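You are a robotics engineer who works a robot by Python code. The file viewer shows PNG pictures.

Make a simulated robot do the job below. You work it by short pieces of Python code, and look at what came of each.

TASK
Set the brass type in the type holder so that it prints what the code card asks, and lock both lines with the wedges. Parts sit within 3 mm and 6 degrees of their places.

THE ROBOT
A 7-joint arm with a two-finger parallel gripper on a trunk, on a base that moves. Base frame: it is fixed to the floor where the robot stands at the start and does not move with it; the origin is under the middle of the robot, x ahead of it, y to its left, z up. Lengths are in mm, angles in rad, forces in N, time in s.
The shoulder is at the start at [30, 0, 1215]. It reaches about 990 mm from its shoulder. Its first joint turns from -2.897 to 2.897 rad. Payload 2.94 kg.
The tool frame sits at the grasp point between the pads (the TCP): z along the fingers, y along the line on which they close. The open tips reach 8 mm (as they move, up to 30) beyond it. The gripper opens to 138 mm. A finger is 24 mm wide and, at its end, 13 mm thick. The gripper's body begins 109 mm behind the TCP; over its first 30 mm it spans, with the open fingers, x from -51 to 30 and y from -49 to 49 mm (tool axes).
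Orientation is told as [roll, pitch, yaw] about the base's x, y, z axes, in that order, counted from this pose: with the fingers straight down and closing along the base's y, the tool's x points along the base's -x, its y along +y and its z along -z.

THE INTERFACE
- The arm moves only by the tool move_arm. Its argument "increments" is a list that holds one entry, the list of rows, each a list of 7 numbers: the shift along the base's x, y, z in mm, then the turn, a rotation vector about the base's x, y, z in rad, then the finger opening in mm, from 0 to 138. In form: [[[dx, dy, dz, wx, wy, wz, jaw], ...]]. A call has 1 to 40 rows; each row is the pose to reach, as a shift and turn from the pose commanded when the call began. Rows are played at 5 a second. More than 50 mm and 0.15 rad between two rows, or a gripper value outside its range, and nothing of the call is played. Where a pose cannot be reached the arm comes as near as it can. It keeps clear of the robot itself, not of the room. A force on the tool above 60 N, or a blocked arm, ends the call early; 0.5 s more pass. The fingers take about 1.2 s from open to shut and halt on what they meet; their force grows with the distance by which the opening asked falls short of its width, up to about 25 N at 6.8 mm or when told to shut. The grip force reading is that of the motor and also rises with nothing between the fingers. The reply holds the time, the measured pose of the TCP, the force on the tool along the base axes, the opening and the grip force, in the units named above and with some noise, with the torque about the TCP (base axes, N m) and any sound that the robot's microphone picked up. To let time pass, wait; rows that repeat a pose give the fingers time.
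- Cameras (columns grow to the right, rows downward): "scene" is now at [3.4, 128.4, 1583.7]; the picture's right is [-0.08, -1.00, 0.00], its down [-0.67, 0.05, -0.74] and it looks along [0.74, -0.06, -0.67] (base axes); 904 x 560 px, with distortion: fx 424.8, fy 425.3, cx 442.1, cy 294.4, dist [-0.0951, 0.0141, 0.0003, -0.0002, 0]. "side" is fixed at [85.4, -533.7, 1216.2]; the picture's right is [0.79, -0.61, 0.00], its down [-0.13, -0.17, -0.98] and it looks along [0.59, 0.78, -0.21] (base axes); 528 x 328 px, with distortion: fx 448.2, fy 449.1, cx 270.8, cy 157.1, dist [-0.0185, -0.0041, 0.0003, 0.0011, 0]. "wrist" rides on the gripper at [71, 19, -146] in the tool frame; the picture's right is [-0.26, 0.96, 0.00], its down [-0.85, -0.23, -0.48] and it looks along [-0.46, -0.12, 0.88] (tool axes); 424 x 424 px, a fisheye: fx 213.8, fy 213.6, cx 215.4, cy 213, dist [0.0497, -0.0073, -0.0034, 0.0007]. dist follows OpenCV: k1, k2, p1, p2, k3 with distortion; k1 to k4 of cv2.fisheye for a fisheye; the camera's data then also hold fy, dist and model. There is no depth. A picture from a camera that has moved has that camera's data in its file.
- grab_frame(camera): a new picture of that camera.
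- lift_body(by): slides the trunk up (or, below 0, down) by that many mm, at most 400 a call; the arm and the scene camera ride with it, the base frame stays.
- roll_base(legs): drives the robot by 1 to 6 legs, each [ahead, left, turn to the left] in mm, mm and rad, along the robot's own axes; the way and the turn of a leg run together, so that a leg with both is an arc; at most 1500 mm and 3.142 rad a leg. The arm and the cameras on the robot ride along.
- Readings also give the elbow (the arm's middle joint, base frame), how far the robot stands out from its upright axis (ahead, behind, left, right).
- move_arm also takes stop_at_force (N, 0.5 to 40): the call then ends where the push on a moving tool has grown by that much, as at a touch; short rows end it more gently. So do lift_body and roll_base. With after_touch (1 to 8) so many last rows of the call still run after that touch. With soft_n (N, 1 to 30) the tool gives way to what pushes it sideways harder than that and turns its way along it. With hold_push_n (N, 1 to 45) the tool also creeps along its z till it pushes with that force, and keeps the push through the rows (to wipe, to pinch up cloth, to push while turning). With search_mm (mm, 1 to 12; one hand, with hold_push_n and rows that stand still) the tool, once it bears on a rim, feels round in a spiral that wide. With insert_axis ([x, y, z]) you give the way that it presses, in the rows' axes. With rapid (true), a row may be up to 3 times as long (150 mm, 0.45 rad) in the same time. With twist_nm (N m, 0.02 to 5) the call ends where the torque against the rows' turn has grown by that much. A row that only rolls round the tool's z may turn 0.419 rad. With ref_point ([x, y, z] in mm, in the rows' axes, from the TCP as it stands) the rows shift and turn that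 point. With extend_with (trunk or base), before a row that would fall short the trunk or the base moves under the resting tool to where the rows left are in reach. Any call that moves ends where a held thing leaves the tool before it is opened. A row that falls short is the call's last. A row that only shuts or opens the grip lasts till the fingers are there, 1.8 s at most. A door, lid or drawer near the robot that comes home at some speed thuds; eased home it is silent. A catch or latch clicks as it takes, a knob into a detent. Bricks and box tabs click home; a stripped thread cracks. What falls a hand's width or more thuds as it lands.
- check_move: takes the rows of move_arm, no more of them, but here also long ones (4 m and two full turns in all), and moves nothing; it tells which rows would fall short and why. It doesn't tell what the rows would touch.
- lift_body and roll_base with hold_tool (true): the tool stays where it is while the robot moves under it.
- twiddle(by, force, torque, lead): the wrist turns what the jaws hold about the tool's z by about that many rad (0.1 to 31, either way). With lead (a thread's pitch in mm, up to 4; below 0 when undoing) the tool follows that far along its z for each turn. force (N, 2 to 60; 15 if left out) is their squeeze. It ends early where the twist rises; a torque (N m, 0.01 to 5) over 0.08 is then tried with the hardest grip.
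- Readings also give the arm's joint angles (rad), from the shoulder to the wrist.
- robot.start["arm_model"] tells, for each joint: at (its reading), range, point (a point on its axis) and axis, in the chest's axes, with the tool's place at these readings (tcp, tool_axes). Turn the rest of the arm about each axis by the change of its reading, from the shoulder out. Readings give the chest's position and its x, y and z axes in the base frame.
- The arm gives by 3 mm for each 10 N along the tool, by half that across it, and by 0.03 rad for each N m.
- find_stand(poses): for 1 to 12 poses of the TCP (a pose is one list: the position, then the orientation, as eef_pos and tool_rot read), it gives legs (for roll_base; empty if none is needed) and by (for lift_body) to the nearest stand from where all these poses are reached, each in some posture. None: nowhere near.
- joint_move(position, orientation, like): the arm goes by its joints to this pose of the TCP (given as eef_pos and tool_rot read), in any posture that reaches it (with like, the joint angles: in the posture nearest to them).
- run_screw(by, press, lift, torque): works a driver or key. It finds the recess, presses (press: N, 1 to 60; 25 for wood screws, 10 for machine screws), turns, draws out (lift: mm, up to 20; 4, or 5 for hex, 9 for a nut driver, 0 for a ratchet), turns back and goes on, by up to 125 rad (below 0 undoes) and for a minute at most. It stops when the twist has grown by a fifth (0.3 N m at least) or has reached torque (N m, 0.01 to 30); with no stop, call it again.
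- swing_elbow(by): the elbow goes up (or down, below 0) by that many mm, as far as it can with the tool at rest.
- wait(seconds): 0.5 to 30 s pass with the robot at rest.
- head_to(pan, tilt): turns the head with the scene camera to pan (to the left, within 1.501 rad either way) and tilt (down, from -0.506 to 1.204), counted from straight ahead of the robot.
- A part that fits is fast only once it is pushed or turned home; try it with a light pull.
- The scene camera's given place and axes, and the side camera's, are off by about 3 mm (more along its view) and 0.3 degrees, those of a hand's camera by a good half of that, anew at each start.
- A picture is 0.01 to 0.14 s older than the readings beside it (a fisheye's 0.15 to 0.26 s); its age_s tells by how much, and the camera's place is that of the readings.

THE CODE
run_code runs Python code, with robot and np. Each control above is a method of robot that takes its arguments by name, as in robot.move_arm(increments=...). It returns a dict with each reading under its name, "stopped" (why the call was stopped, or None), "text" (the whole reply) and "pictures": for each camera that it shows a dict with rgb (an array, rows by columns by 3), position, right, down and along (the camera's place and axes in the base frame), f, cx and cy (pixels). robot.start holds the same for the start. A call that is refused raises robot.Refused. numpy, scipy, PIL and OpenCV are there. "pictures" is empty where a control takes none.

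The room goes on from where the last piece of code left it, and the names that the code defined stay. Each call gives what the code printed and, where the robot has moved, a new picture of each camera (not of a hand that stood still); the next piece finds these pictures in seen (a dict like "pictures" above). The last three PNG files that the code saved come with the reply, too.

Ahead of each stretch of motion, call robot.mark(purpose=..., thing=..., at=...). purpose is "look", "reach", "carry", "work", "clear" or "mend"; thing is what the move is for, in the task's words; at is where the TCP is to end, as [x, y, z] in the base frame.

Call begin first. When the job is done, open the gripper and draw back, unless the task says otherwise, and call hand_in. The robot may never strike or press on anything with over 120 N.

Request:
begin()

```text
The code runs in /workdir/runs/start0.
t: 0.0
eef_pos: [288.2, 322.0, 1174.7]
tool_rot: [-0.001, -0.001, 0.0]
contact_force: [-0.4, 0.4, 0.1]
wrist_torque: [-0.02, 0.01, 0.02]
width: 138.2
grip_force: 0.0
joint angles: [-0.607, 0.143, 0.318, 1.885, -0.049, 1.121, 0.944]
elbow: [91.6, 54.0, 1566.6]
trunk travel left (down, up): [-436.0, 18.0]
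robot x, y, heading: [2.1, -0.8, 0.006]
stands out: [339.0, 283.0, 416.0, 283.0]
chest position: [-0.6, -0.2, 1215.2]
chest axes: [[1.0, 0.0, 0.0], [0.0, 1.0, 0.0], [0.0, 0.0, 1.0]]
head pan, tilt: [-0.079, 0.733]
at 0 s; pictures: scene, wrist, side
```

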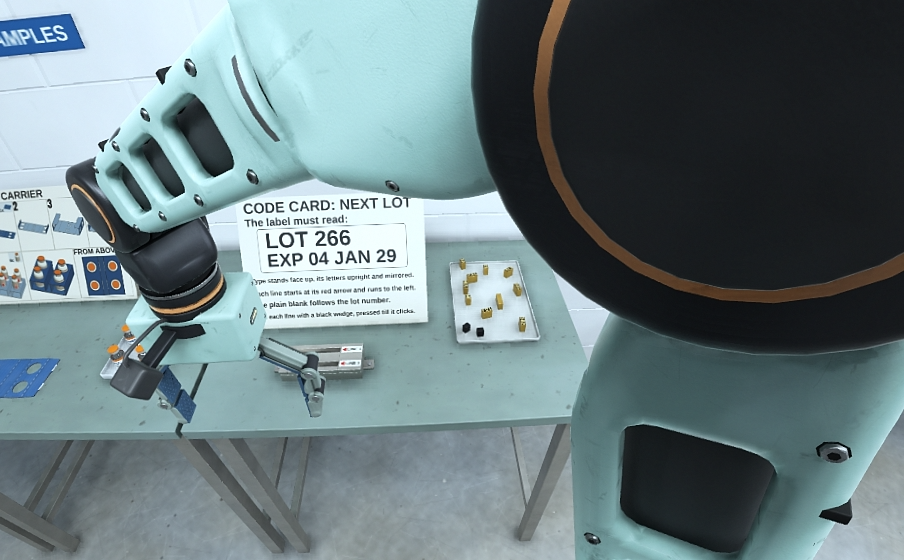

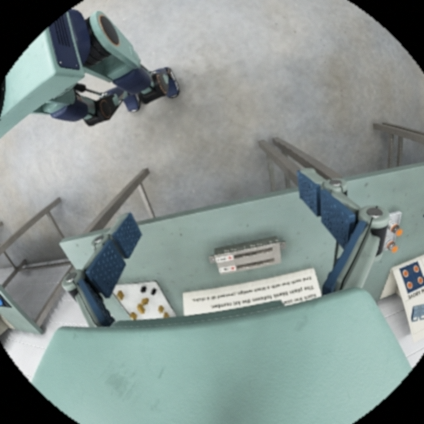

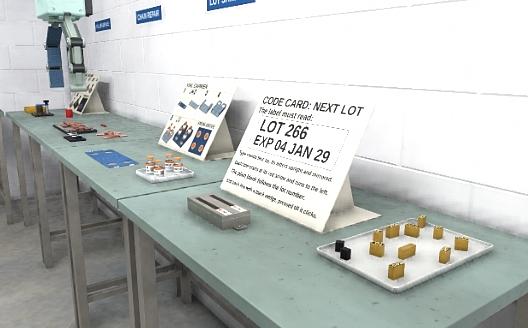

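```python
import cv2, json
from PIL import Image
print(robot.start.keys())
P=robot.start['pictures']
for k,v in P.items():
    print(k,{a:(b if a!='rgb' else b.shape) for a,b in v.items()})
print(robot.start['arm_model'])
def crop(p,x0,y0,x1,y1,s,name):
    im=p['rgb'] if isinstance(p,dict) else p
    c=im[y0:y1,x0:x1]
    c=cv2.resize(c,None,fx=s,fy=s,interpolation=cv2.INTER_CUBIC)
    Image.fromarray(c).save(name)
crop(P['scene'],230,185,440,395,5,'a.png')
crop(P['scene'],435,245,555,355,9,'b.png')
crop(P['side'],170,80,510,310,4,'c.png')
```

```text
dict_keys(['stopped', 'text', 't', 'eef_pos', 'tool_rot', 'contact_force', 'wrist_torque', 'width', 'grip_force', 'joint angles', 'elbow', 'trunk travel left (down, up)', 'robot x, y, heading', 'stands out', 'chest position', 'chest axes', 'head pan, tilt', 'pictures', 'arm_model'])
scene {'position': array([   3.4,  128.4, 1583.7]), 'right': array([-0.0787, -0.9969,  0.    ]), 'down': array([-0.6672,  0.0527, -0.743 ]), 'along': array([ 0.7407, -0.0585, -0.6692]), 'f': 424.8, 'cx': 442.1, 'cy': 294.4, 'fy': 425.3, 'dist': array([-0.0951,  0.0141,  0.0003, -0.0002,  0.    ]), 'model': 'radial', 'age_s': 0.039, 'rgb': (560, 904, 3)}
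wrist {'position': array([ 216.1,  342.2, 1320.1]), 'right': array([0.2619, 0.9651, 0.0013]), 'down': array([ 0.8487, -0.2309,  0.4758]), 'along': array([ 0.4594, -0.1234, -0.8796]), 'f': 213.8, 'cx': 215.4, 'cy': 213.0, 'fy': 213.6, 'dist': array([ 0.0497, -0.0073, -0.0034,  0.0007]), 'model': 'fisheye', 'age_s': 0.167, 'rgb': (424, 424, 3)}
side {'position': array([  85.4, -533.7, 1216.2]), 'right': array([ 0.7942, -0.6077,  0.    ]), 'down': array([-0.1273, -0.1663, -0.9778]), 'along': array([ 0.5942,  0.7766, -0.2094]), 'f': 448.2, 'cx': 270.8, 'cy': 157.1, 'fy': 449.1, 'dist': array([-0.0185, -0.0041,  0.0003,  0.0011,  0.    ]), 'model': 'radial', 'age_s': 0.088, 'rgb': (328, 528, 3)}
{'at': [-0.6079, 0.14347, 0.31748, 1.88461, -0.04957, 1.12102, 0.94405], 'range': [[-2.86234, 2.86234], [-1.46608, 2.05949], [-2.56563, 2.56563], [0.03491, 2.56563], [-2.86234, 2.86234], [-2.00713, 2.00713], [-3.00197, 3.00197]], 'point': [[30.0, 0.0, -140.0], [30.0, 0.0, 0.0], [42.7, 8.8, 106.9], [92.6, 56.5, 351.7], [161.8, 149.3, 333.7], [287.6, 322.8, 230.3], [287.6, 322.8, 160.3]], 'axis': [[0.0, 0.0, -1.0], [-0.5712, 0.8208, 0.0], [0.1174, 0.0817, 0.9897], [-0.7962, 0.6034, 0.0446], [0.5284, 0.7293, -0.4347], [-0.8098, 0.5867, -0.0001], [0.0001, 0.0, -1.0]], 'slides': [False, False, False, False, False, False, False], 'tcp': [287.6, 322.8, -41.7], 'tool_axes': [[-1.0, 0.0001, -0.0001], [0.0001, 1.0, 0.0], [0.0001, 0.0, -1.0]]}
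at 0 s; pictures: a.png, b.png, c.png
```

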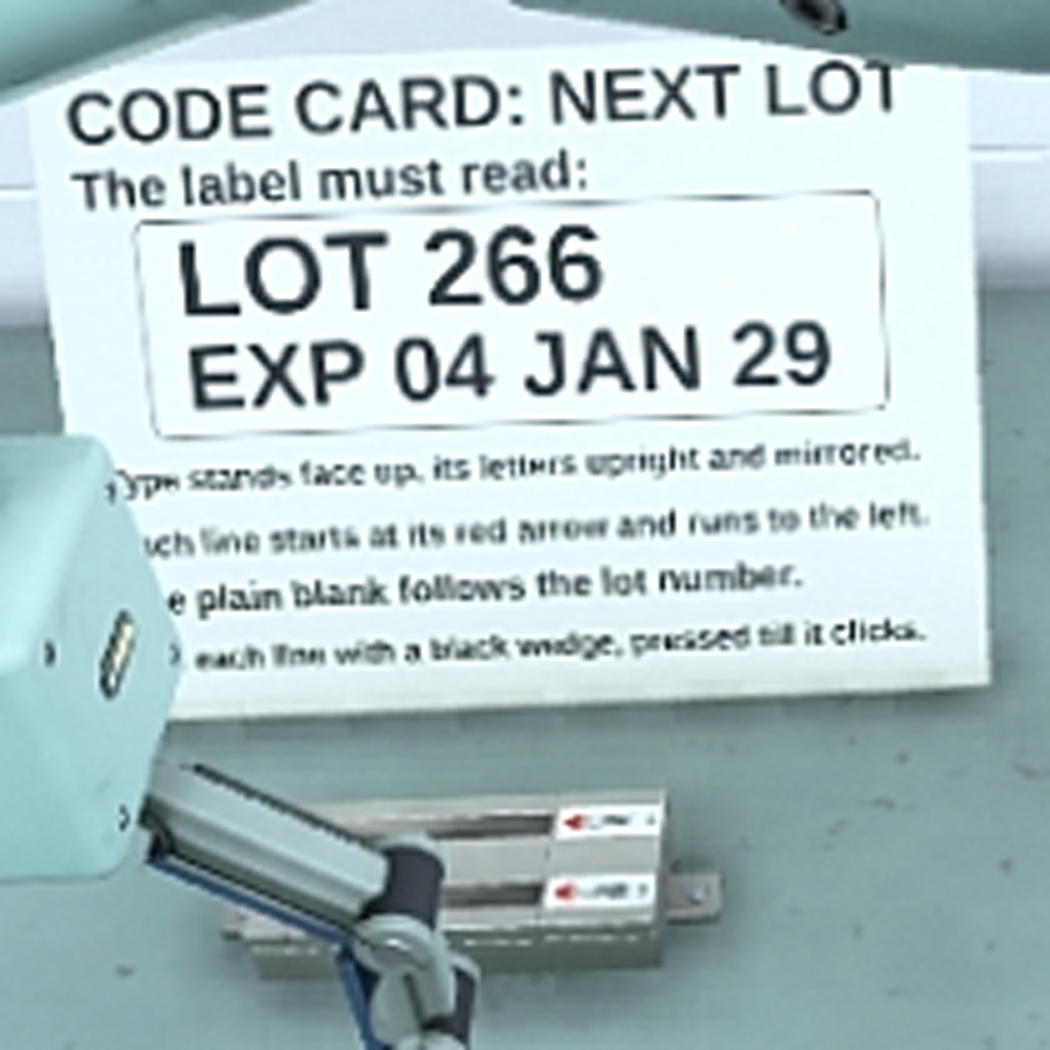

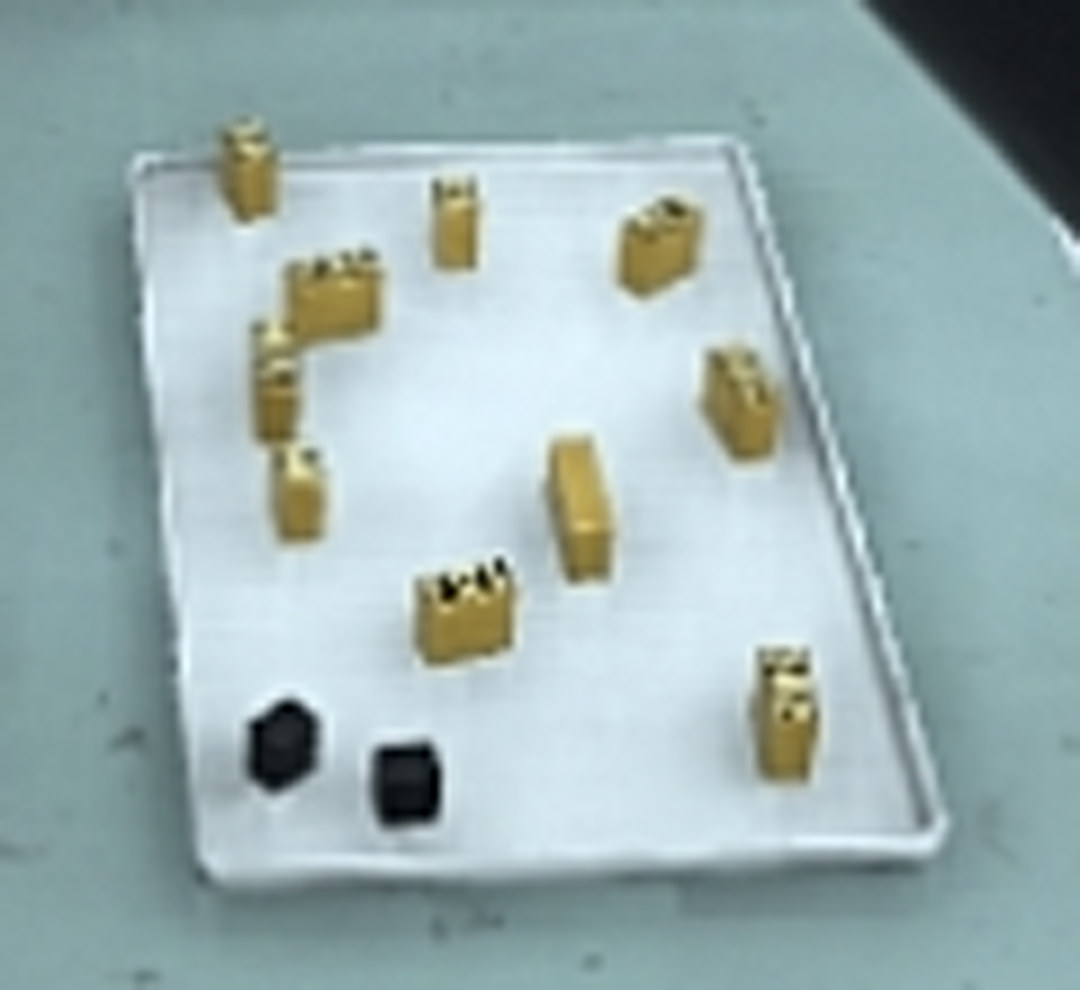

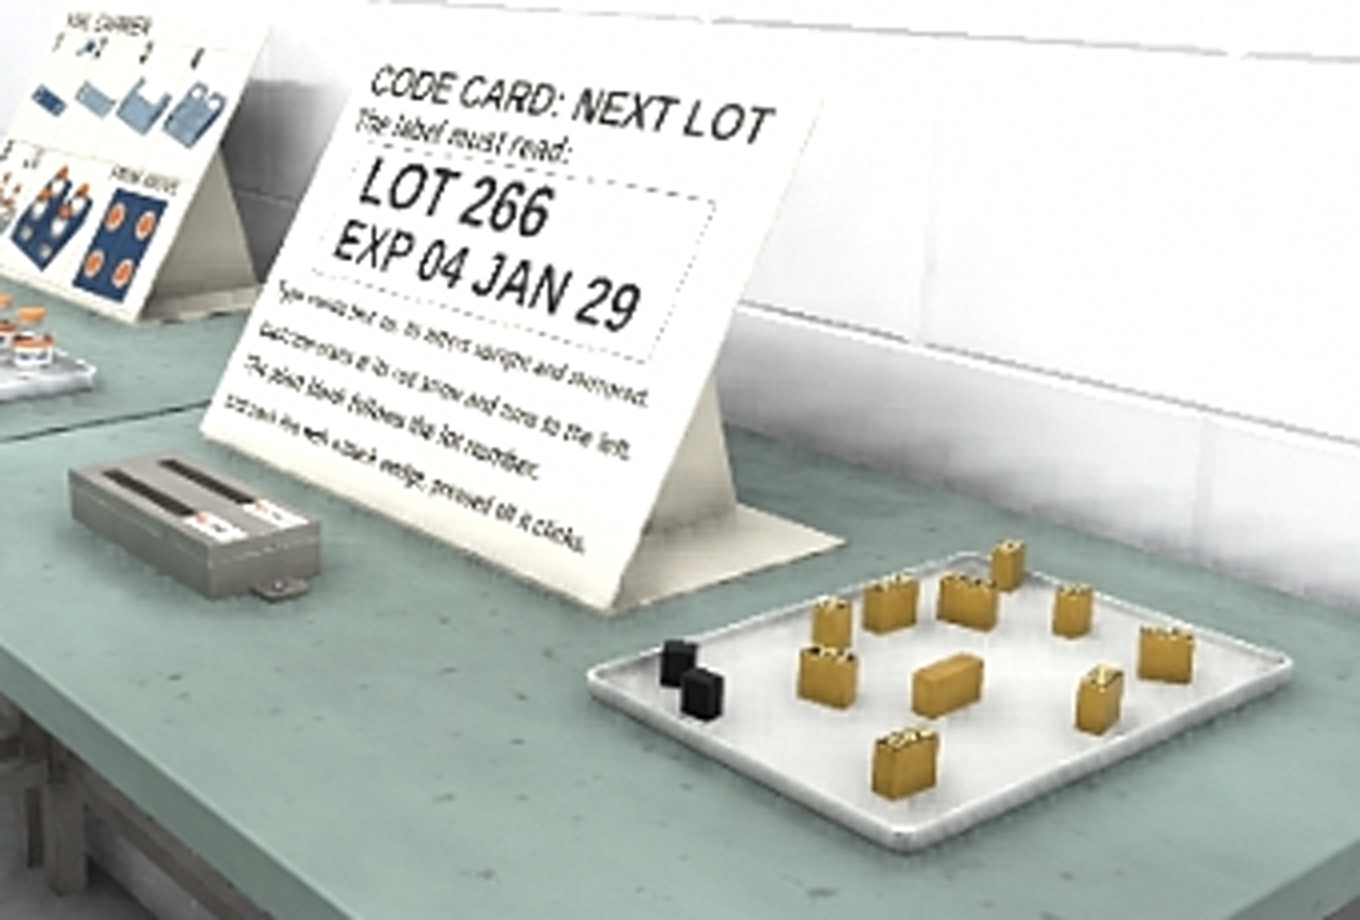

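```python
from scipy.spatial.transform import Rotation as Rot
from scipy.optimize import least_squares
def Kof(p): return np.array([[p['f'],0,p['cx']],[0,p.get('fy',p['f']),p['cy']],[0,0,1.]])
def Rof(p):
    R=np.array([p['right'],p['down'],p['along']],float)
    u,s,vt=np.linalg.svd(R); return u@vt
def ray(p,uv):
    uv=np.array(uv,float).reshape(-1,1,2)
    if p['model']=='fisheye': n=cv2.fisheye.undistortPoints(uv,Kof(p),np.array(p['dist'],float))
    else: n=cv2.undistortPointsIter(uv,Kof(p),np.array(p['dist'],float),None,None,(3,50,1e-9))
    n=n.reshape(-1,2); d=np.c_[n,np.ones(len(n))]@Rof(p)
    return d/np.linalg.norm(d,axis=1,keepdims=True)
def proj(p,X):
    X=np.array(X,float).reshape(-1,3); c=(X-p['position'])@Rof(p).T
    k=p['dist']
    if p['model']=='fisheye':
        r=np.hypot(c[:,0],c[:,1]); th=np.arctan2(r,c[:,2]); td=th*(1+k[0]*th**2+k[1]*th**4+k[2]*th**6+k[3]*th**8)
        s=td/np.maximum(r,1e-9); x=c[:,0]*s; y=c[:,1]*s
    else:
        a=c[:,0]/c[:,2]; b=c[:,1]/c[:,2]; r2=a*a+b*b; q=1+k[0]*r2+k[1]*r2**2+k[4]*r2**3
        x=a*q+2*k[2]*a*b+k[3]*(r2+2*a*a); y=b*q+k[2]*(r2+2*b*b)+2*k[3]*a*b
    return np.c_[p['f']*x+p['cx'],p['fy']*y+p['cy']]
def onz(p,uv,z):
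    d=ray(p,uv); t=(z-p['position'][2])/d[:,2]; return p['position']+d*t[:,None]
def tri(*obs):
    A=np.zeros((3,3));b=np.zeros(3)
    for p,uv in obs:
        d=ray(p,uv)[0]; M=np.eye(3)-np.outer(d,d); A+=M; b+=M@p['position']
    X=np.linalg.solve(A,b)
    return X.round(1),[np.round(proj(p,X)[0]-uv,1) for p,uv in obs]
def avg(cam,n=8):
    ims=[]
    for i in range(n):
        r=robot.grab_frame(camera=cam); p=r['pictures'][cam]; ims.append(p)
    q=dict(ims[-1]); q['f32']=np.mean([i['rgb'].astype(np.float32) for i in ims],0); q['rgb']=q['f32'].round().astype(np.uint8)
    for k in ('position','right','down','along'): q[k]=np.mean([i[k] for i in ims],0)
    q['all']=ims
    return q
S0=avg('scene');D0=avg('side');W0=avg('wrist')
r=robot.grab_frame(camera='wrist');print(r['text'])
print(np.std([i['rgb'].astype(float) for i in S0['all']],0).mean(),np.std([i['rgb'].astype(float) for i in W0['all']],0).mean(),np.std([i['position'] for i in W0['all']],0))
sb=lambda x,y:(435+(x+.5)/9-.5,245+(y+.5)/9-.5)
sa=lambda x,y:(230+(x+.5)/5-.5,185+(y+.5)/5-.5)
sc=lambda x,y:(170+(x+.5)/4-.5,80+(y+.5)/4-.5)
for n,a,b in [('wedge1',sb(285,722),sc(679,648)),('wedge2',sb(407,762),sc(702,675)),('p near right',sb(787,685),sc(905,738)),('blank',sb(580,482),sc(948,668)),('p far left',sb(245,135),sc(1008,546)),('holder top NR',sa(662,922),sc(212,555)),('holder top FR',sa(665,792),sc(320,524)),('holder bot NR',sa(662,965),sc(214,598)),('card BR',sa(989,683),sc(608,612))]:
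    print(n,tri((S0,a),(D0,b)))
crop(W0,195,225,300,290,10,'a.png')
crop(D0,180,185,260,240,14,'b.png')
```

```text
taken
0.6884866897728161 3.442730086195629 [2.84217094e-14 5.68434189e-14 2.27373675e-13]
wedge1 (array([672.6,  20.1, 881.9]), [array([ 0. , -0.1]), array([-0.1,  0.1])])
wedge2 (array([656.8,  -9. , 882.1]), [array([ 0.1, -0.3]), array([-0.3,  0.3])])
p near right (array([ 672.6, -109.6,  884.9]), [array([ 0. , -0.2]), array([-0.2,  0.2])])
blank (array([756.1, -70.9, 881.3]), [array([-0. ,  0.1]), array([ 0.1, -0.1])])
p far left (array([911.1,   3.5, 886.1]), [array([-0. ,  0.1]), array([ 0.1, -0.1])])
holder top NR (array([556.3, 250. , 888.6]), [array([-0.1,  0.4]), array([ 0.3, -0.3])])
holder top FR (array([627.5, 252.5, 890. ]), [array([-0. ,  0.1]), array([ 0., -0.])])
holder bot NR (array([557.1, 253.2, 861.9]), [array([ 0.1, -0.5]), array([-0.3,  0.3])])
card BR (array([710. , 107.4, 863.2]), [array([ 0.1, -0.3]), array([-0.2,  0.2])])
at 0 s; pictures: a.png, b.png
```

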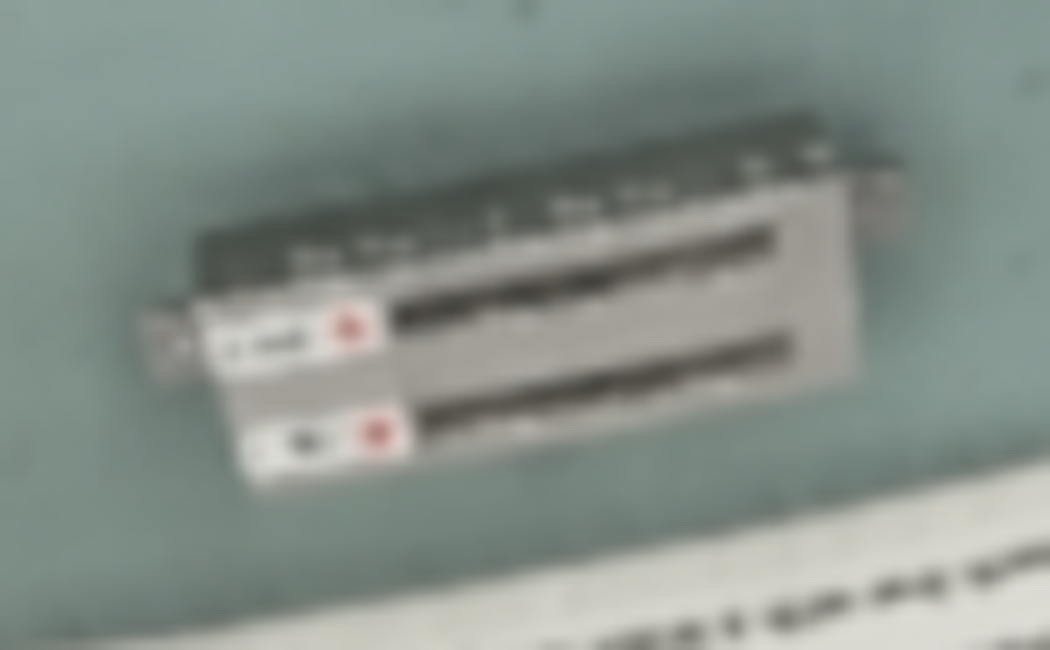

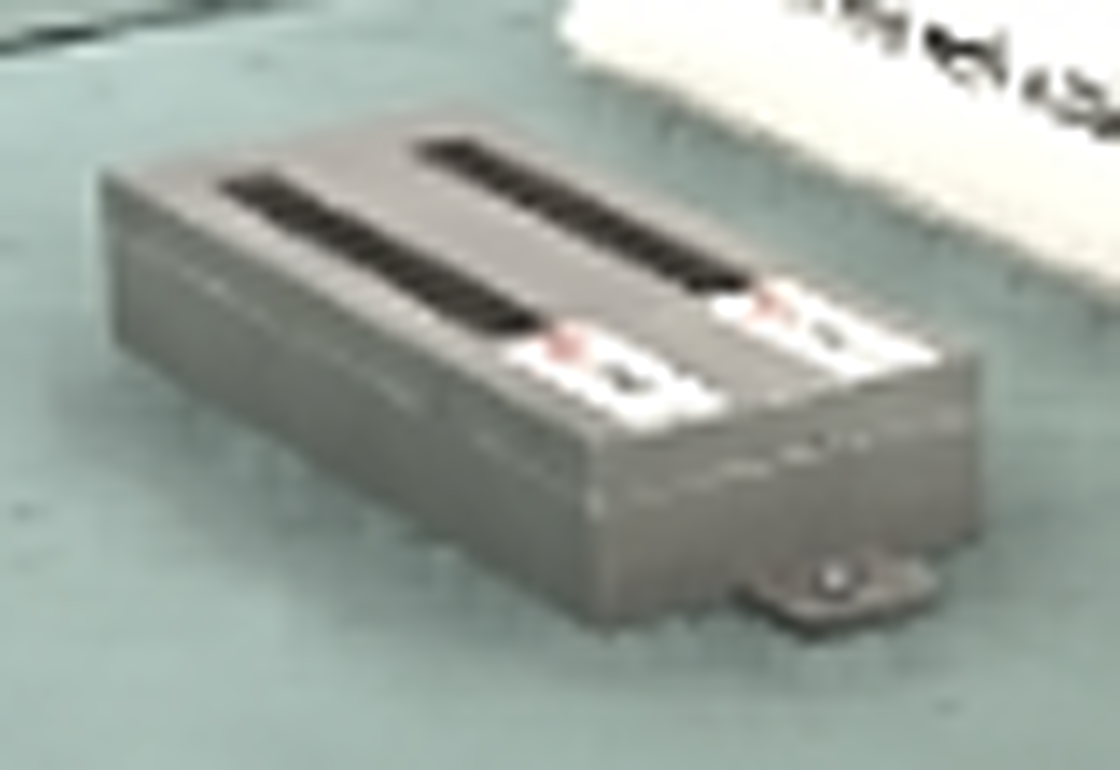

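```python
print('edge',onz(S0,[(180,432),(400,422),(571,414),(525,241),(588,362)],861).round())
print('legs floor',onz(S0,[(527,537),(275,553),(305,545)],0).round())
tops={'A':(245,135),'B':(455,188),'C':(660,215),'D':(332,266),'E':(276,355),'F':(738,372),'G':(298,463),'H':(465,582),'I':(787,685)}
for k,v in tops.items(): print(k,onz(S0,sb(*v),886).round(1))
print('card top',tri((S0,sa(968,45)),(D0,sc(825,95))), onz(D0,sc(200,432),861))
poses=[[911,3,905,0,0,0],[865,-115,905,0,0,0],[575,300,915,0,0,-1.57],[612,390,915,0,0,1.57],[657,-9,900,0,0,0],[911,3,960,0,0,0]]
print(robot.find_stand(poses=poses)['text'])
crop(S0,150,380,650,560,3,'a.png')
crop(W0,0,0,424,424,3,'b.png')
crop(D0,0,0,140,110,8,'c.png')
```

```text
edge [[ 447.  602.  861.]
 [ 445.  175.  861.]
 [ 434. -159.  861.]
 [1020. -199.  861.]
 [ 558. -235.  861.]]
legs floor [[ 475. -206.    0.]
 [ 483.  665.    0.]
 [ 505.  564.    0.]]
A [[911.5   3.3 886. ]]
B [[881.2 -55.6 886. ]]
C [[ 863.9 -113.8  886. ]]
D [[847.9 -14.6 886. ]]
E [[810.1   6.2 886. ]]
F [[ 792.7 -122.   886. ]]
G [[764.9   5.6 886. ]]
H [[715.2 -32.5 886. ]]
I [[ 671.  -109.1  886. ]]
card top (array([ 855.3,  101.9, 1123.6]), [array([ 0.6, -1.6]), array([-1.1,  1.4])]) [[722.40388969 540.89053018 861.        ]]
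legs: [[300.0, 75.0, 0.0]]
by: 0.0
at 0 s; pictures: scene, wrist, side, a.png, b.png, c.png
```

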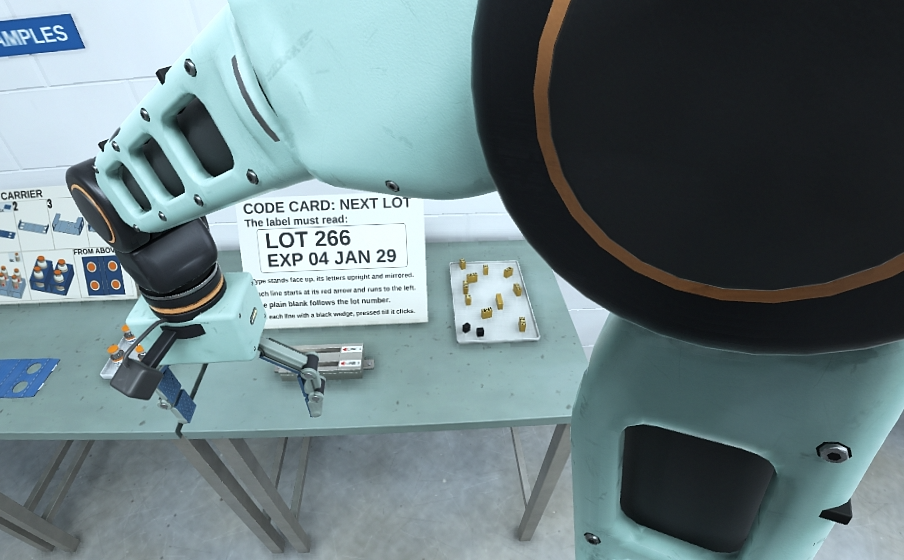

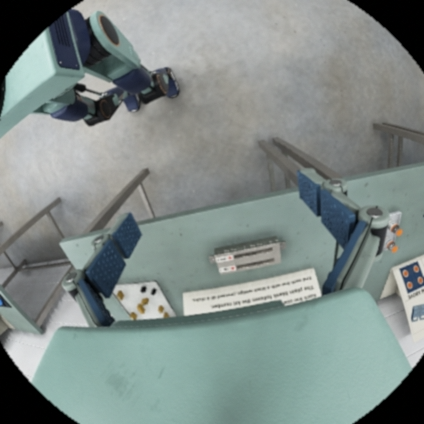

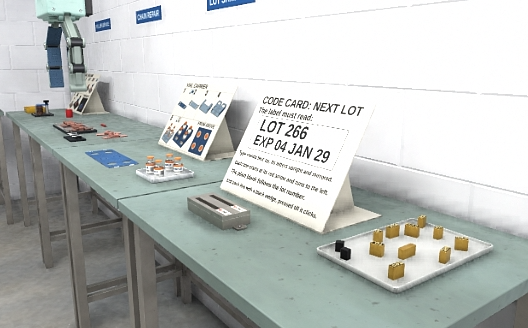

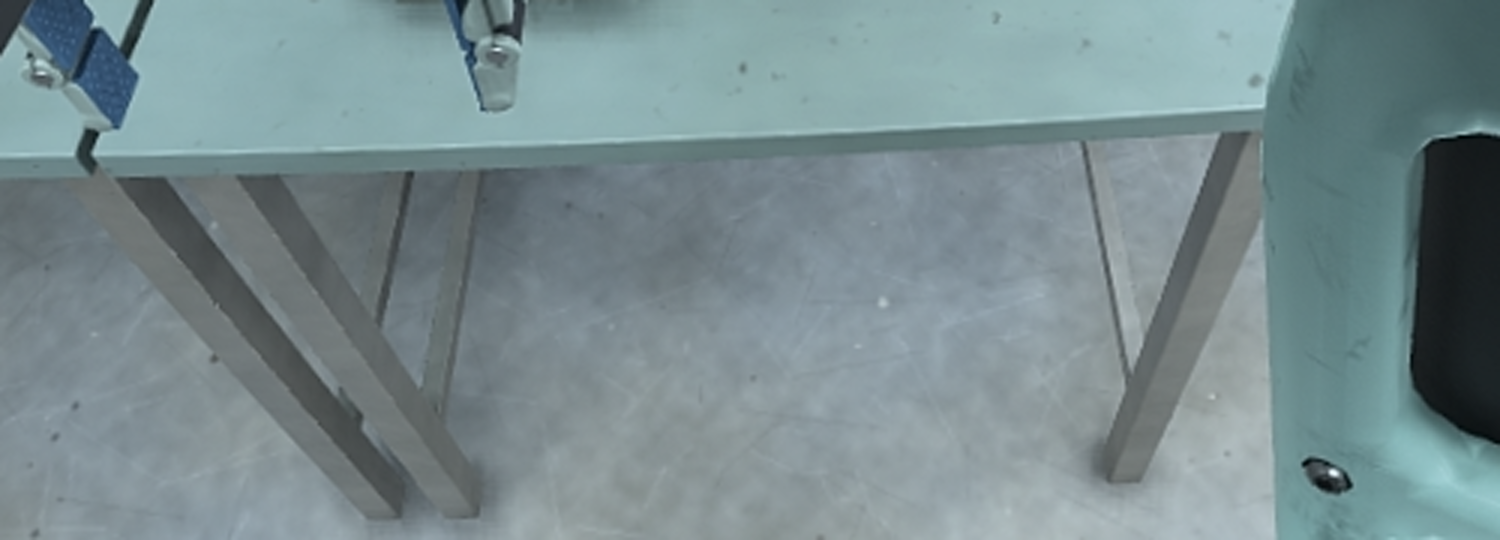

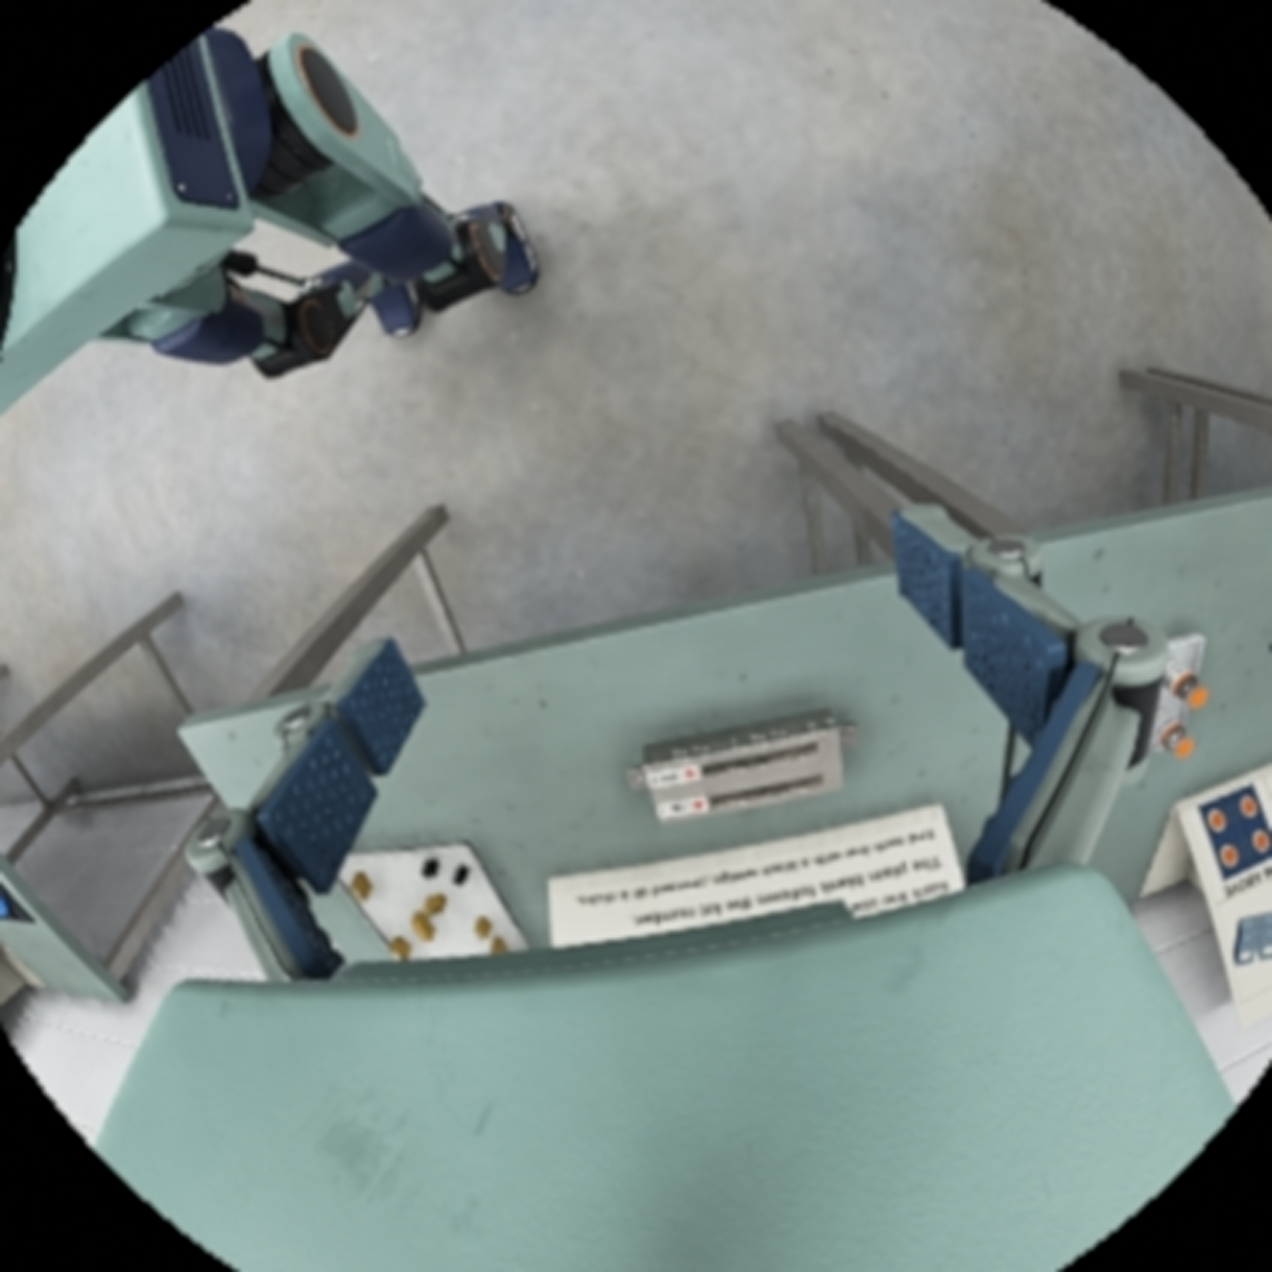

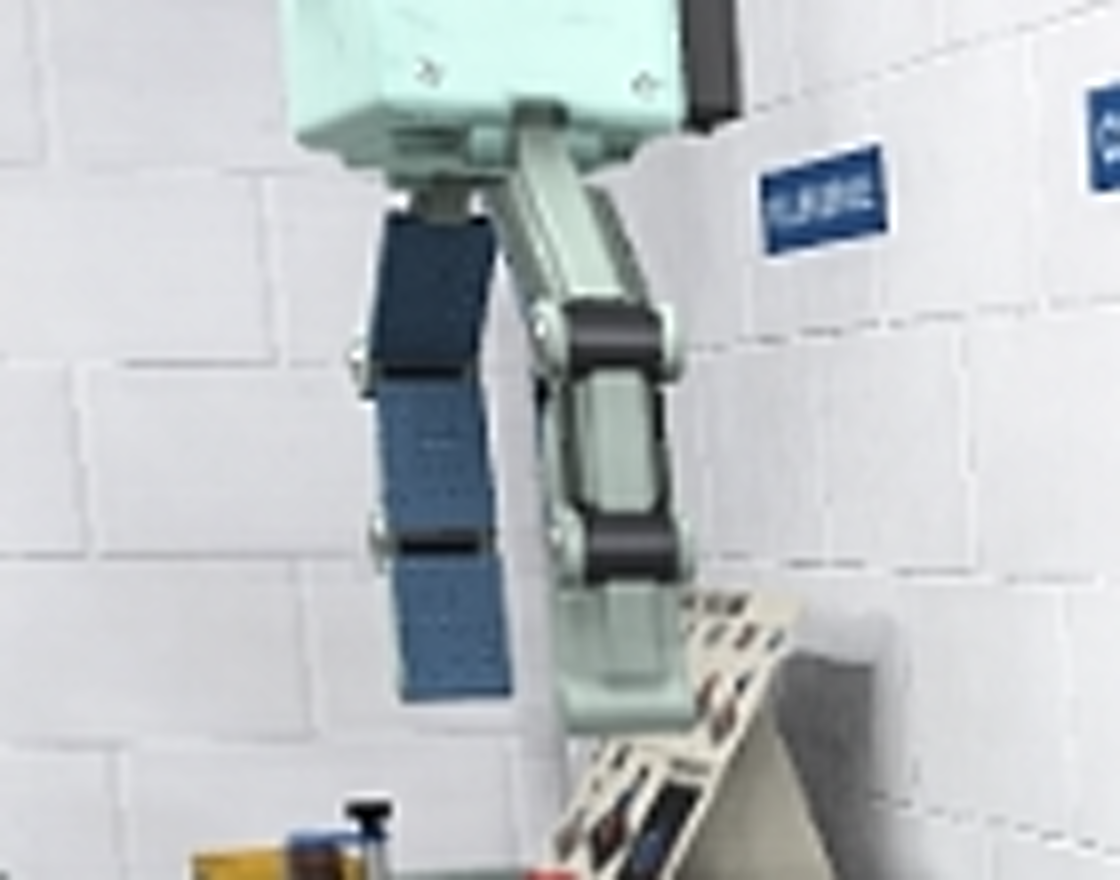

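```python
print(W0['position'],P['wrist']['position'],seen['wrist']['position'],r.keys())
LOG=[]
def show(r):
    LOG.append(r)
    print({k:r[k] for k in ('t','stopped','eef_pos','tool_rot','contact_force','wrist_torque','width','grip_force') if k in r})
robot.mark(purpose='reach',thing='brass type in the tray',at=[528,452,1175])
r=robot.roll_base(legs=[[240,130,0]])
print(r['text']);LOG.append(r)
```

```text
[ 216.1  342.2 1320.1] [ 216.1  342.2 1320.1] [ 216.1  342.2 1320.1] dict_keys(['stopped', 'text', 'taken', 'pictures'])
t: 2.0
eef_pos: [527.6, 453.7, 1173.7]
tool_rot: [0.0, 0.0, 0.006]
contact_force: [0.0, 0.0, 0.1]
wrist_torque: [0.01, 0.0, -0.01]
width: 138.2
grip_force: 0.1
joint angles: [-0.607, 0.143, 0.318, 1.885, -0.049, 1.122, 0.944]
elbow: [330.4, 184.3, 1565.1]
trunk travel left (down, up): [-436.0, 18.0]
robot x, y, heading: [241.8, 129.7, 0.009]
stands out: [338.0, 283.0, 416.0, 283.0]
chest position: [240.3, 128.5, 1214.6]
chest axes: [[1.0, 0.0063, 0.0005], [-0.0063, 1.0, 0.0003], [-0.0005, -0.0003, 1.0]]
head pan, tilt: [-0.079, 0.733]
at 2 s; pictures: scene, wrist, side
```

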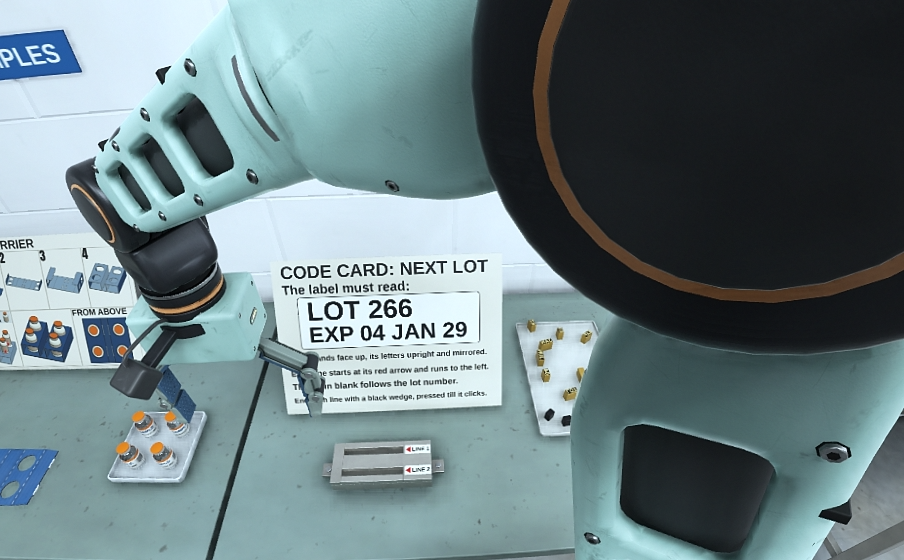

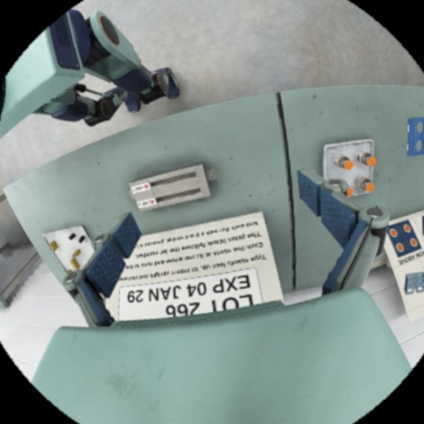

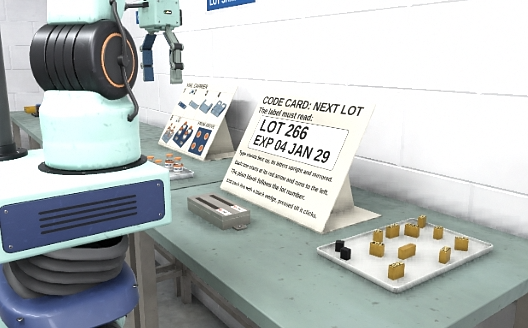

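```python
S1=avg('scene');D1=avg('side');W1=avg('wrist',12)
crop(S1,315,430,455,500,10,'a.png')
crop(W1,120,155,225,220,12,'b.png')
crop(S1,510,310,610,445,8,'c.png')
print({k:S1[k] for k in ('position','right','down','along')})
import glob,subprocess
print(subprocess.run("fc-list | head -30",shell=True,capture_output=True,text=True).stdout)
```

```text
{'position': array([ 243.3,  256.5, 1583.8]), 'right': array([-7.250e-02, -9.974e-01, -3.000e-04]), 'down': array([-0.6671,  0.0487, -0.7434]), 'along': array([ 0.7414, -0.0537, -0.6689])}
at 2 s; pictures: a.png, b.png, c.png
```

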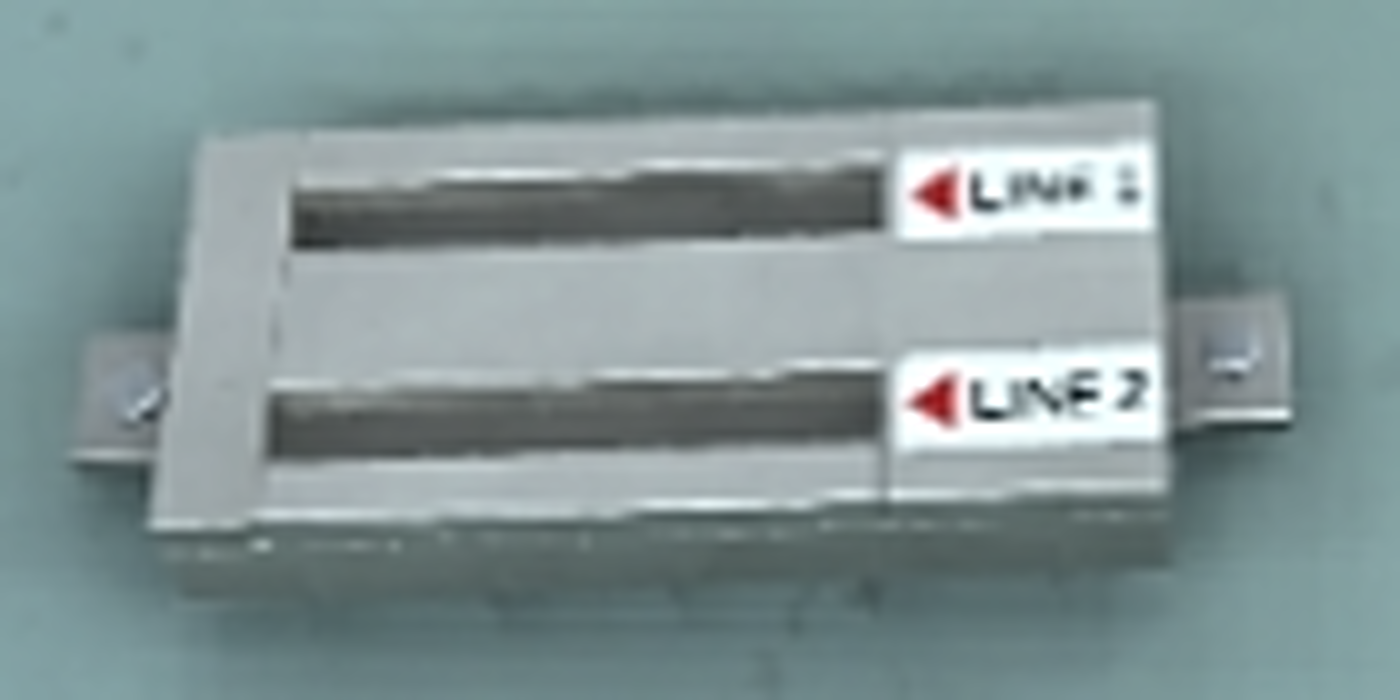

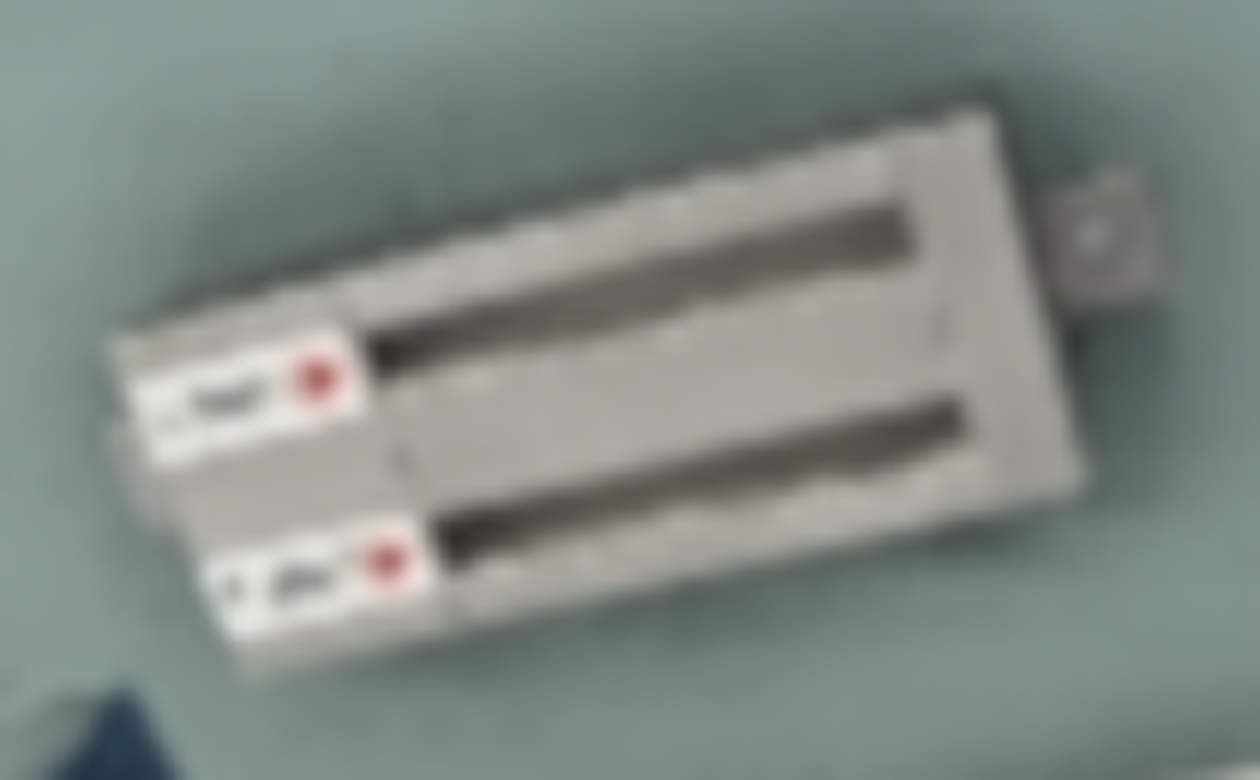

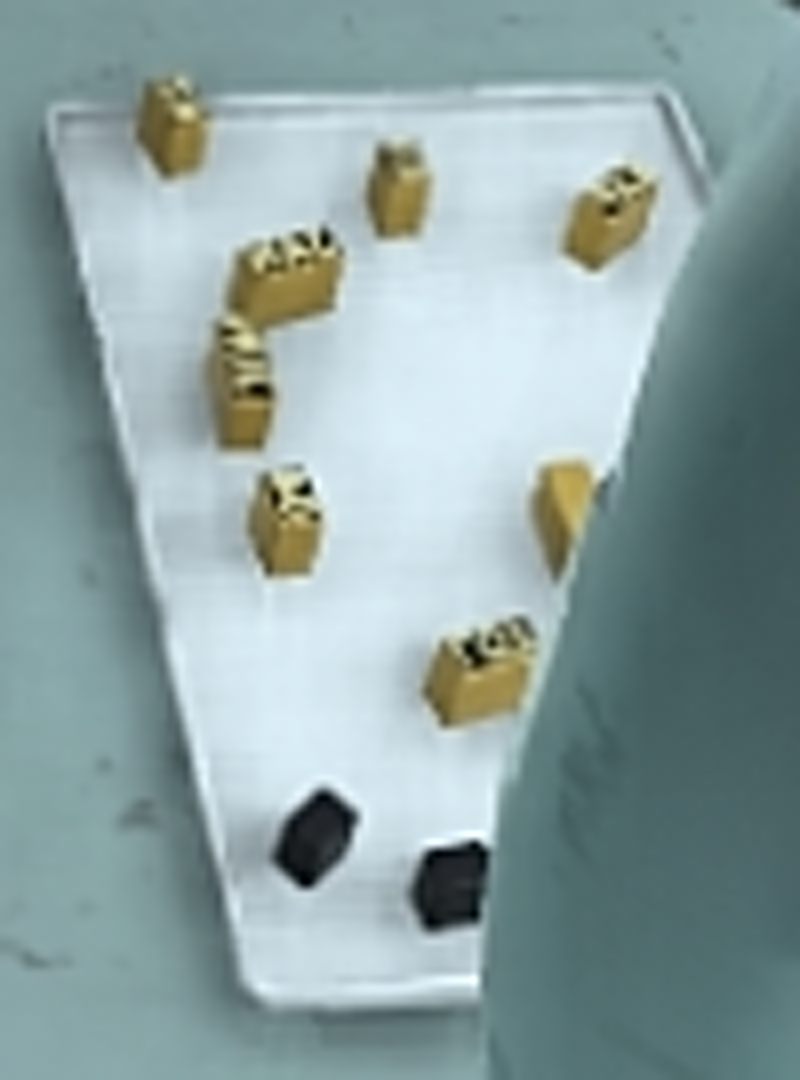

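```python
def uncrop(x0,y0,s): return lambda x,y:(x0+(x+.5)/s-.5,y0+(y+.5)/s-.5)
u1=uncrop(315,430,10);u2=uncrop(120,155,12);u3=uncrop(180,185,14)
for n,a,b,c in [('NR',(1170,492),(105,342),(598,438)),('FR',(1155,100),(245,680),(980,350)),('FL',(200,138),(1088,488),(465,100)),('NL',(150,528),(990,105),(103,170)),
  ('L1 start',(884,197),(440,550),(728,290)),('L1 end',(291,219),(962,418),(440,145)),('L2 start',(883,404),(372,362),(515,330)),('L2 end',(268,428),(912,230),(243,180))]:
    print(n,tri((S1,u1(*a)),(W1,u2(*b)),(D0,u3(*c))),onz(S1,u1(*a),889).round(1),onz(W1,u2(*b),889).round(1))
print(onz(S1,[u1(600,178),u1(600,241),u1(600,385),u1(600,450)],889).round(1))
from PIL import ImageFont
for f in ['LiberationSans-Bold.ttf','DejaVuSans-Bold.ttf','Arial Bold.ttf']:
    try: print(ImageFont.truetype(f,20).getname())
    except Exception as e: print(f,e)
R0=np.diag([-1.,1,-1])
def Rtool(rpy): return Rot.from_euler('xyz',rpy).as_matrix()@R0
cmd={'p':np.array([527.0,453.3,1173.8]),'yaw':0.006,'jaw':138.}
def rows_to(wps,vmax=42,wmax=0.14,ease=True):
    # wps: list of (x,y,z,yaw,jaw); smooth polyline with rounded corners
    A=np.array([[*cmd['p'],cmd['yaw'],cmd['jaw']]]+[list(w) for w in wps],float)
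    d=np.diff(A,axis=0); L=np.maximum(np.maximum(np.linalg.norm(d[:,:3],axis=1)/vmax,abs(d[:,3])/wmax),1e-6)
    s=np.r_[0,np.cumsum(L)]; T=s[-1]
    if ease and T>1.5:
        n=int(np.ceil(T+1.2)); w=np.ones(n); w[0]=.5; w[-1]=.35
        if n>3: w[-2]=.95
    else:
        n=max(1,int(np.ceil(T))); w=np.ones(n)
    t=np.cumsum(w)/w.sum()*T
    B=np.c_[[np.interp(t,s,A[:,i]) for i in range(5)]].T
    return B
def torows(B):
    return [[float(x) for x in [*(b[:3]-cmd['p']),0,0,b[3]-cmd['yaw'],b[4]]] for b in np.array(B,float)]
def play(B,**kw):
    B=np.array(B,float)
    r=robot.move_arm(increments=[torows(B)],**kw)
    if r['stopped'] is None:
        cmd['p']=B[-1,:3].copy();cmd['yaw']=B[-1,3]
    else:
        print(r['text']); cmd['p']=np.array(r['eef_pos'],float)
    cmd['jaw']=B[-1,4]
    r['cmd']=(cmd['p'].copy(),cmd['yaw']); show(r); return r
B=rows_to([(585,290,965,-1.57,60),(660,20,950,-1.57,60),(785,-140,930,-1.57,60)])
print(len(B)); print(robot.check_move(increments=[torows(B)])['text'])
```

```text
NR (array([554.4, 249.1, 895.7]), [array([ 1.5, -0.8]), array([ 0.9, -1.1]), array([ 0.1, -0.6])]) [[556.2 251.6 889. ]] [[557.7 242.3 889. ]]
FR (array([625.5, 247.9, 896.2]), [array([ 1.4, -0.5]), array([ 0.9, -1.4]), array([ 0.6, -0.9])]) [[628.7 250.3 889. ]] [[631.3 240.2 889. ]]
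FL (array([629.4, 416.2, 896.4]), [array([ 1.6, -0.9]), array([ 1. , -1.6]), array([ 0.4, -0.6])]) [[632.  420.7 889. ]] [[635.6 412.1 889. ]]
NL (array([558. , 418.2, 895.6]), [array([ 1.3, -0.5]), array([ 0.8, -1.1]), array([ 0.3, -0.4])]) [[560.3 421.9 889. ]] [[561.4 415.  889. ]]
L1 start (array([609.8, 296.4, 896.5]), [array([ 1.1, -0.4]), array([ 0.8, -1.5]), array([ 0.8, -0.8])]) [[613.2 298.8 889. ]] [[615.6 290.  889. ]]
L1 end (array([612.6, 398.1, 895.3]), [array([ 2. , -0.5]), array([ 1.3, -0.9]), array([-0. , -0.5])]) [[615.3 403.  889. ]] [[616.3 393.7 889. ]]
L2 start (array([571.2, 297.6, 897. ]), [array([ 0.7, -0.1]), array([ 0.6, -1.5]), array([ 1.1, -0.8])]) [[574.9 299.3 889. ]] [[576.4 291.6 889. ]]
L2 end (array([575.2, 399.5, 895.4]), [array([ 1.7, -0.9]), array([ 1. , -1.5]), array([ 0.3, -0.5])]) [[576.9 403.6 889. ]] [[579.7 395.4 889. ]]
[[620.  348.9 889. ]
 [608.  348.4 889. ]
 [581.4 347.5 889. ]
 [569.8 347.1 889. ]]
LiberationSans-Bold.ttf cannot open resource
DejaVuSans-Bold.ttf cannot open resource
Arial Bold.ttf cannot open resource
24
every row is in reach
at 2 s; pictures: scene, wrist, side
```

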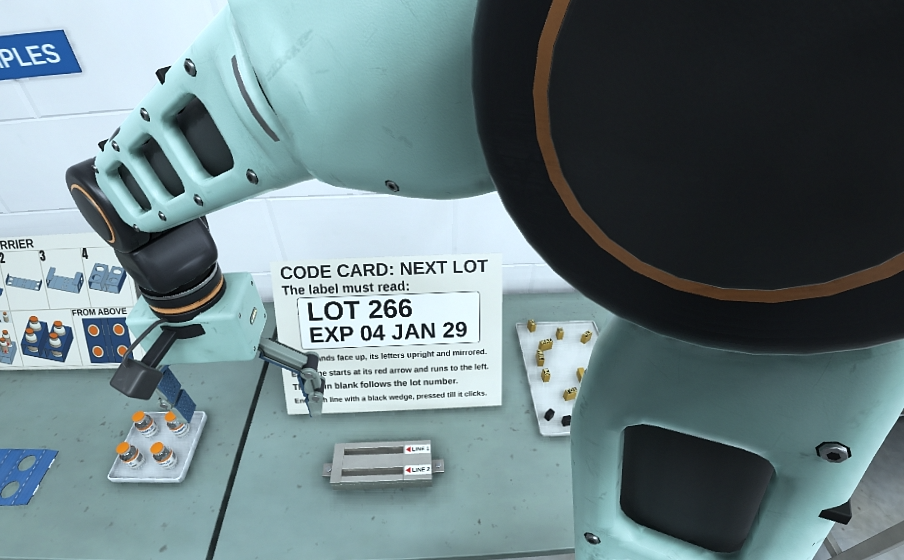

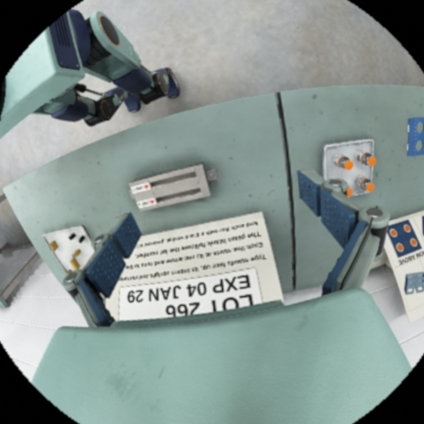

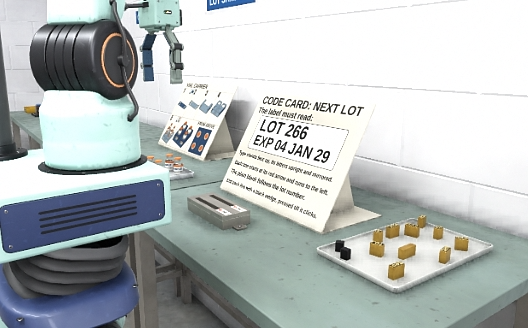

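```python
robot.mark(purpose='reach',thing='brass type in the tray',at=[585,280,960])
r=play(rows_to([(585,280,960,-1.57,30)]));print(r['text'])
W2=avg('wrist',12);S2=avg('scene',4);D2=avg('side',4);W2['r']=r
crop(W2,110,30,330,300,5,'a.png')
crop(D2,180,130,280,240,9,'b.png')
crop(S2,330,380,480,500,8,'c.png')
```

```text
{'t': 5.1, 'stopped': None, 'eef_pos': [586.1, 278.5, 958.6], 'tool_rot': [-0.003, 0.003, -1.57], 'contact_force': [0.3, -0.2, -0.3], 'wrist_torque': [0.01, -0.02, -0.02], 'width': 30.1, 'grip_force': 0.0}
t: 5.1
eef_pos: [586.1, 278.5, 958.6]
tool_rot: [-0.003, 0.003, -1.57]
contact_force: [0.3, -0.2, -0.3]
wrist_torque: [0.01, -0.02, -0.02]
width: 30.1
grip_force: 0.0
joint angles: [-0.476, 0.398, -0.045, 2.311, 0.049, 0.438, 1.965]
elbow: [424.4, 207.8, 1537.1]
joints allow a turn about the tool's z of: [2.094, -6.109]
trunk travel left (down, up): [-436.0, 18.0]
robot x, y, heading: [242.3, 130.0, 0.009]
stands out: [398.0, 283.0, 283.0, 283.0]
chest position: [241.9, 128.3, 1216.3]
chest axes: [[1.0, 0.0063, 0.0001], [-0.0063, 1.0, 0.0], [-0.0001, 0.0, 1.0]]
head pan, tilt: [-0.079, 0.733]
at 5 s; pictures: scene, wrist, side, a.png, b.png, c.png
```

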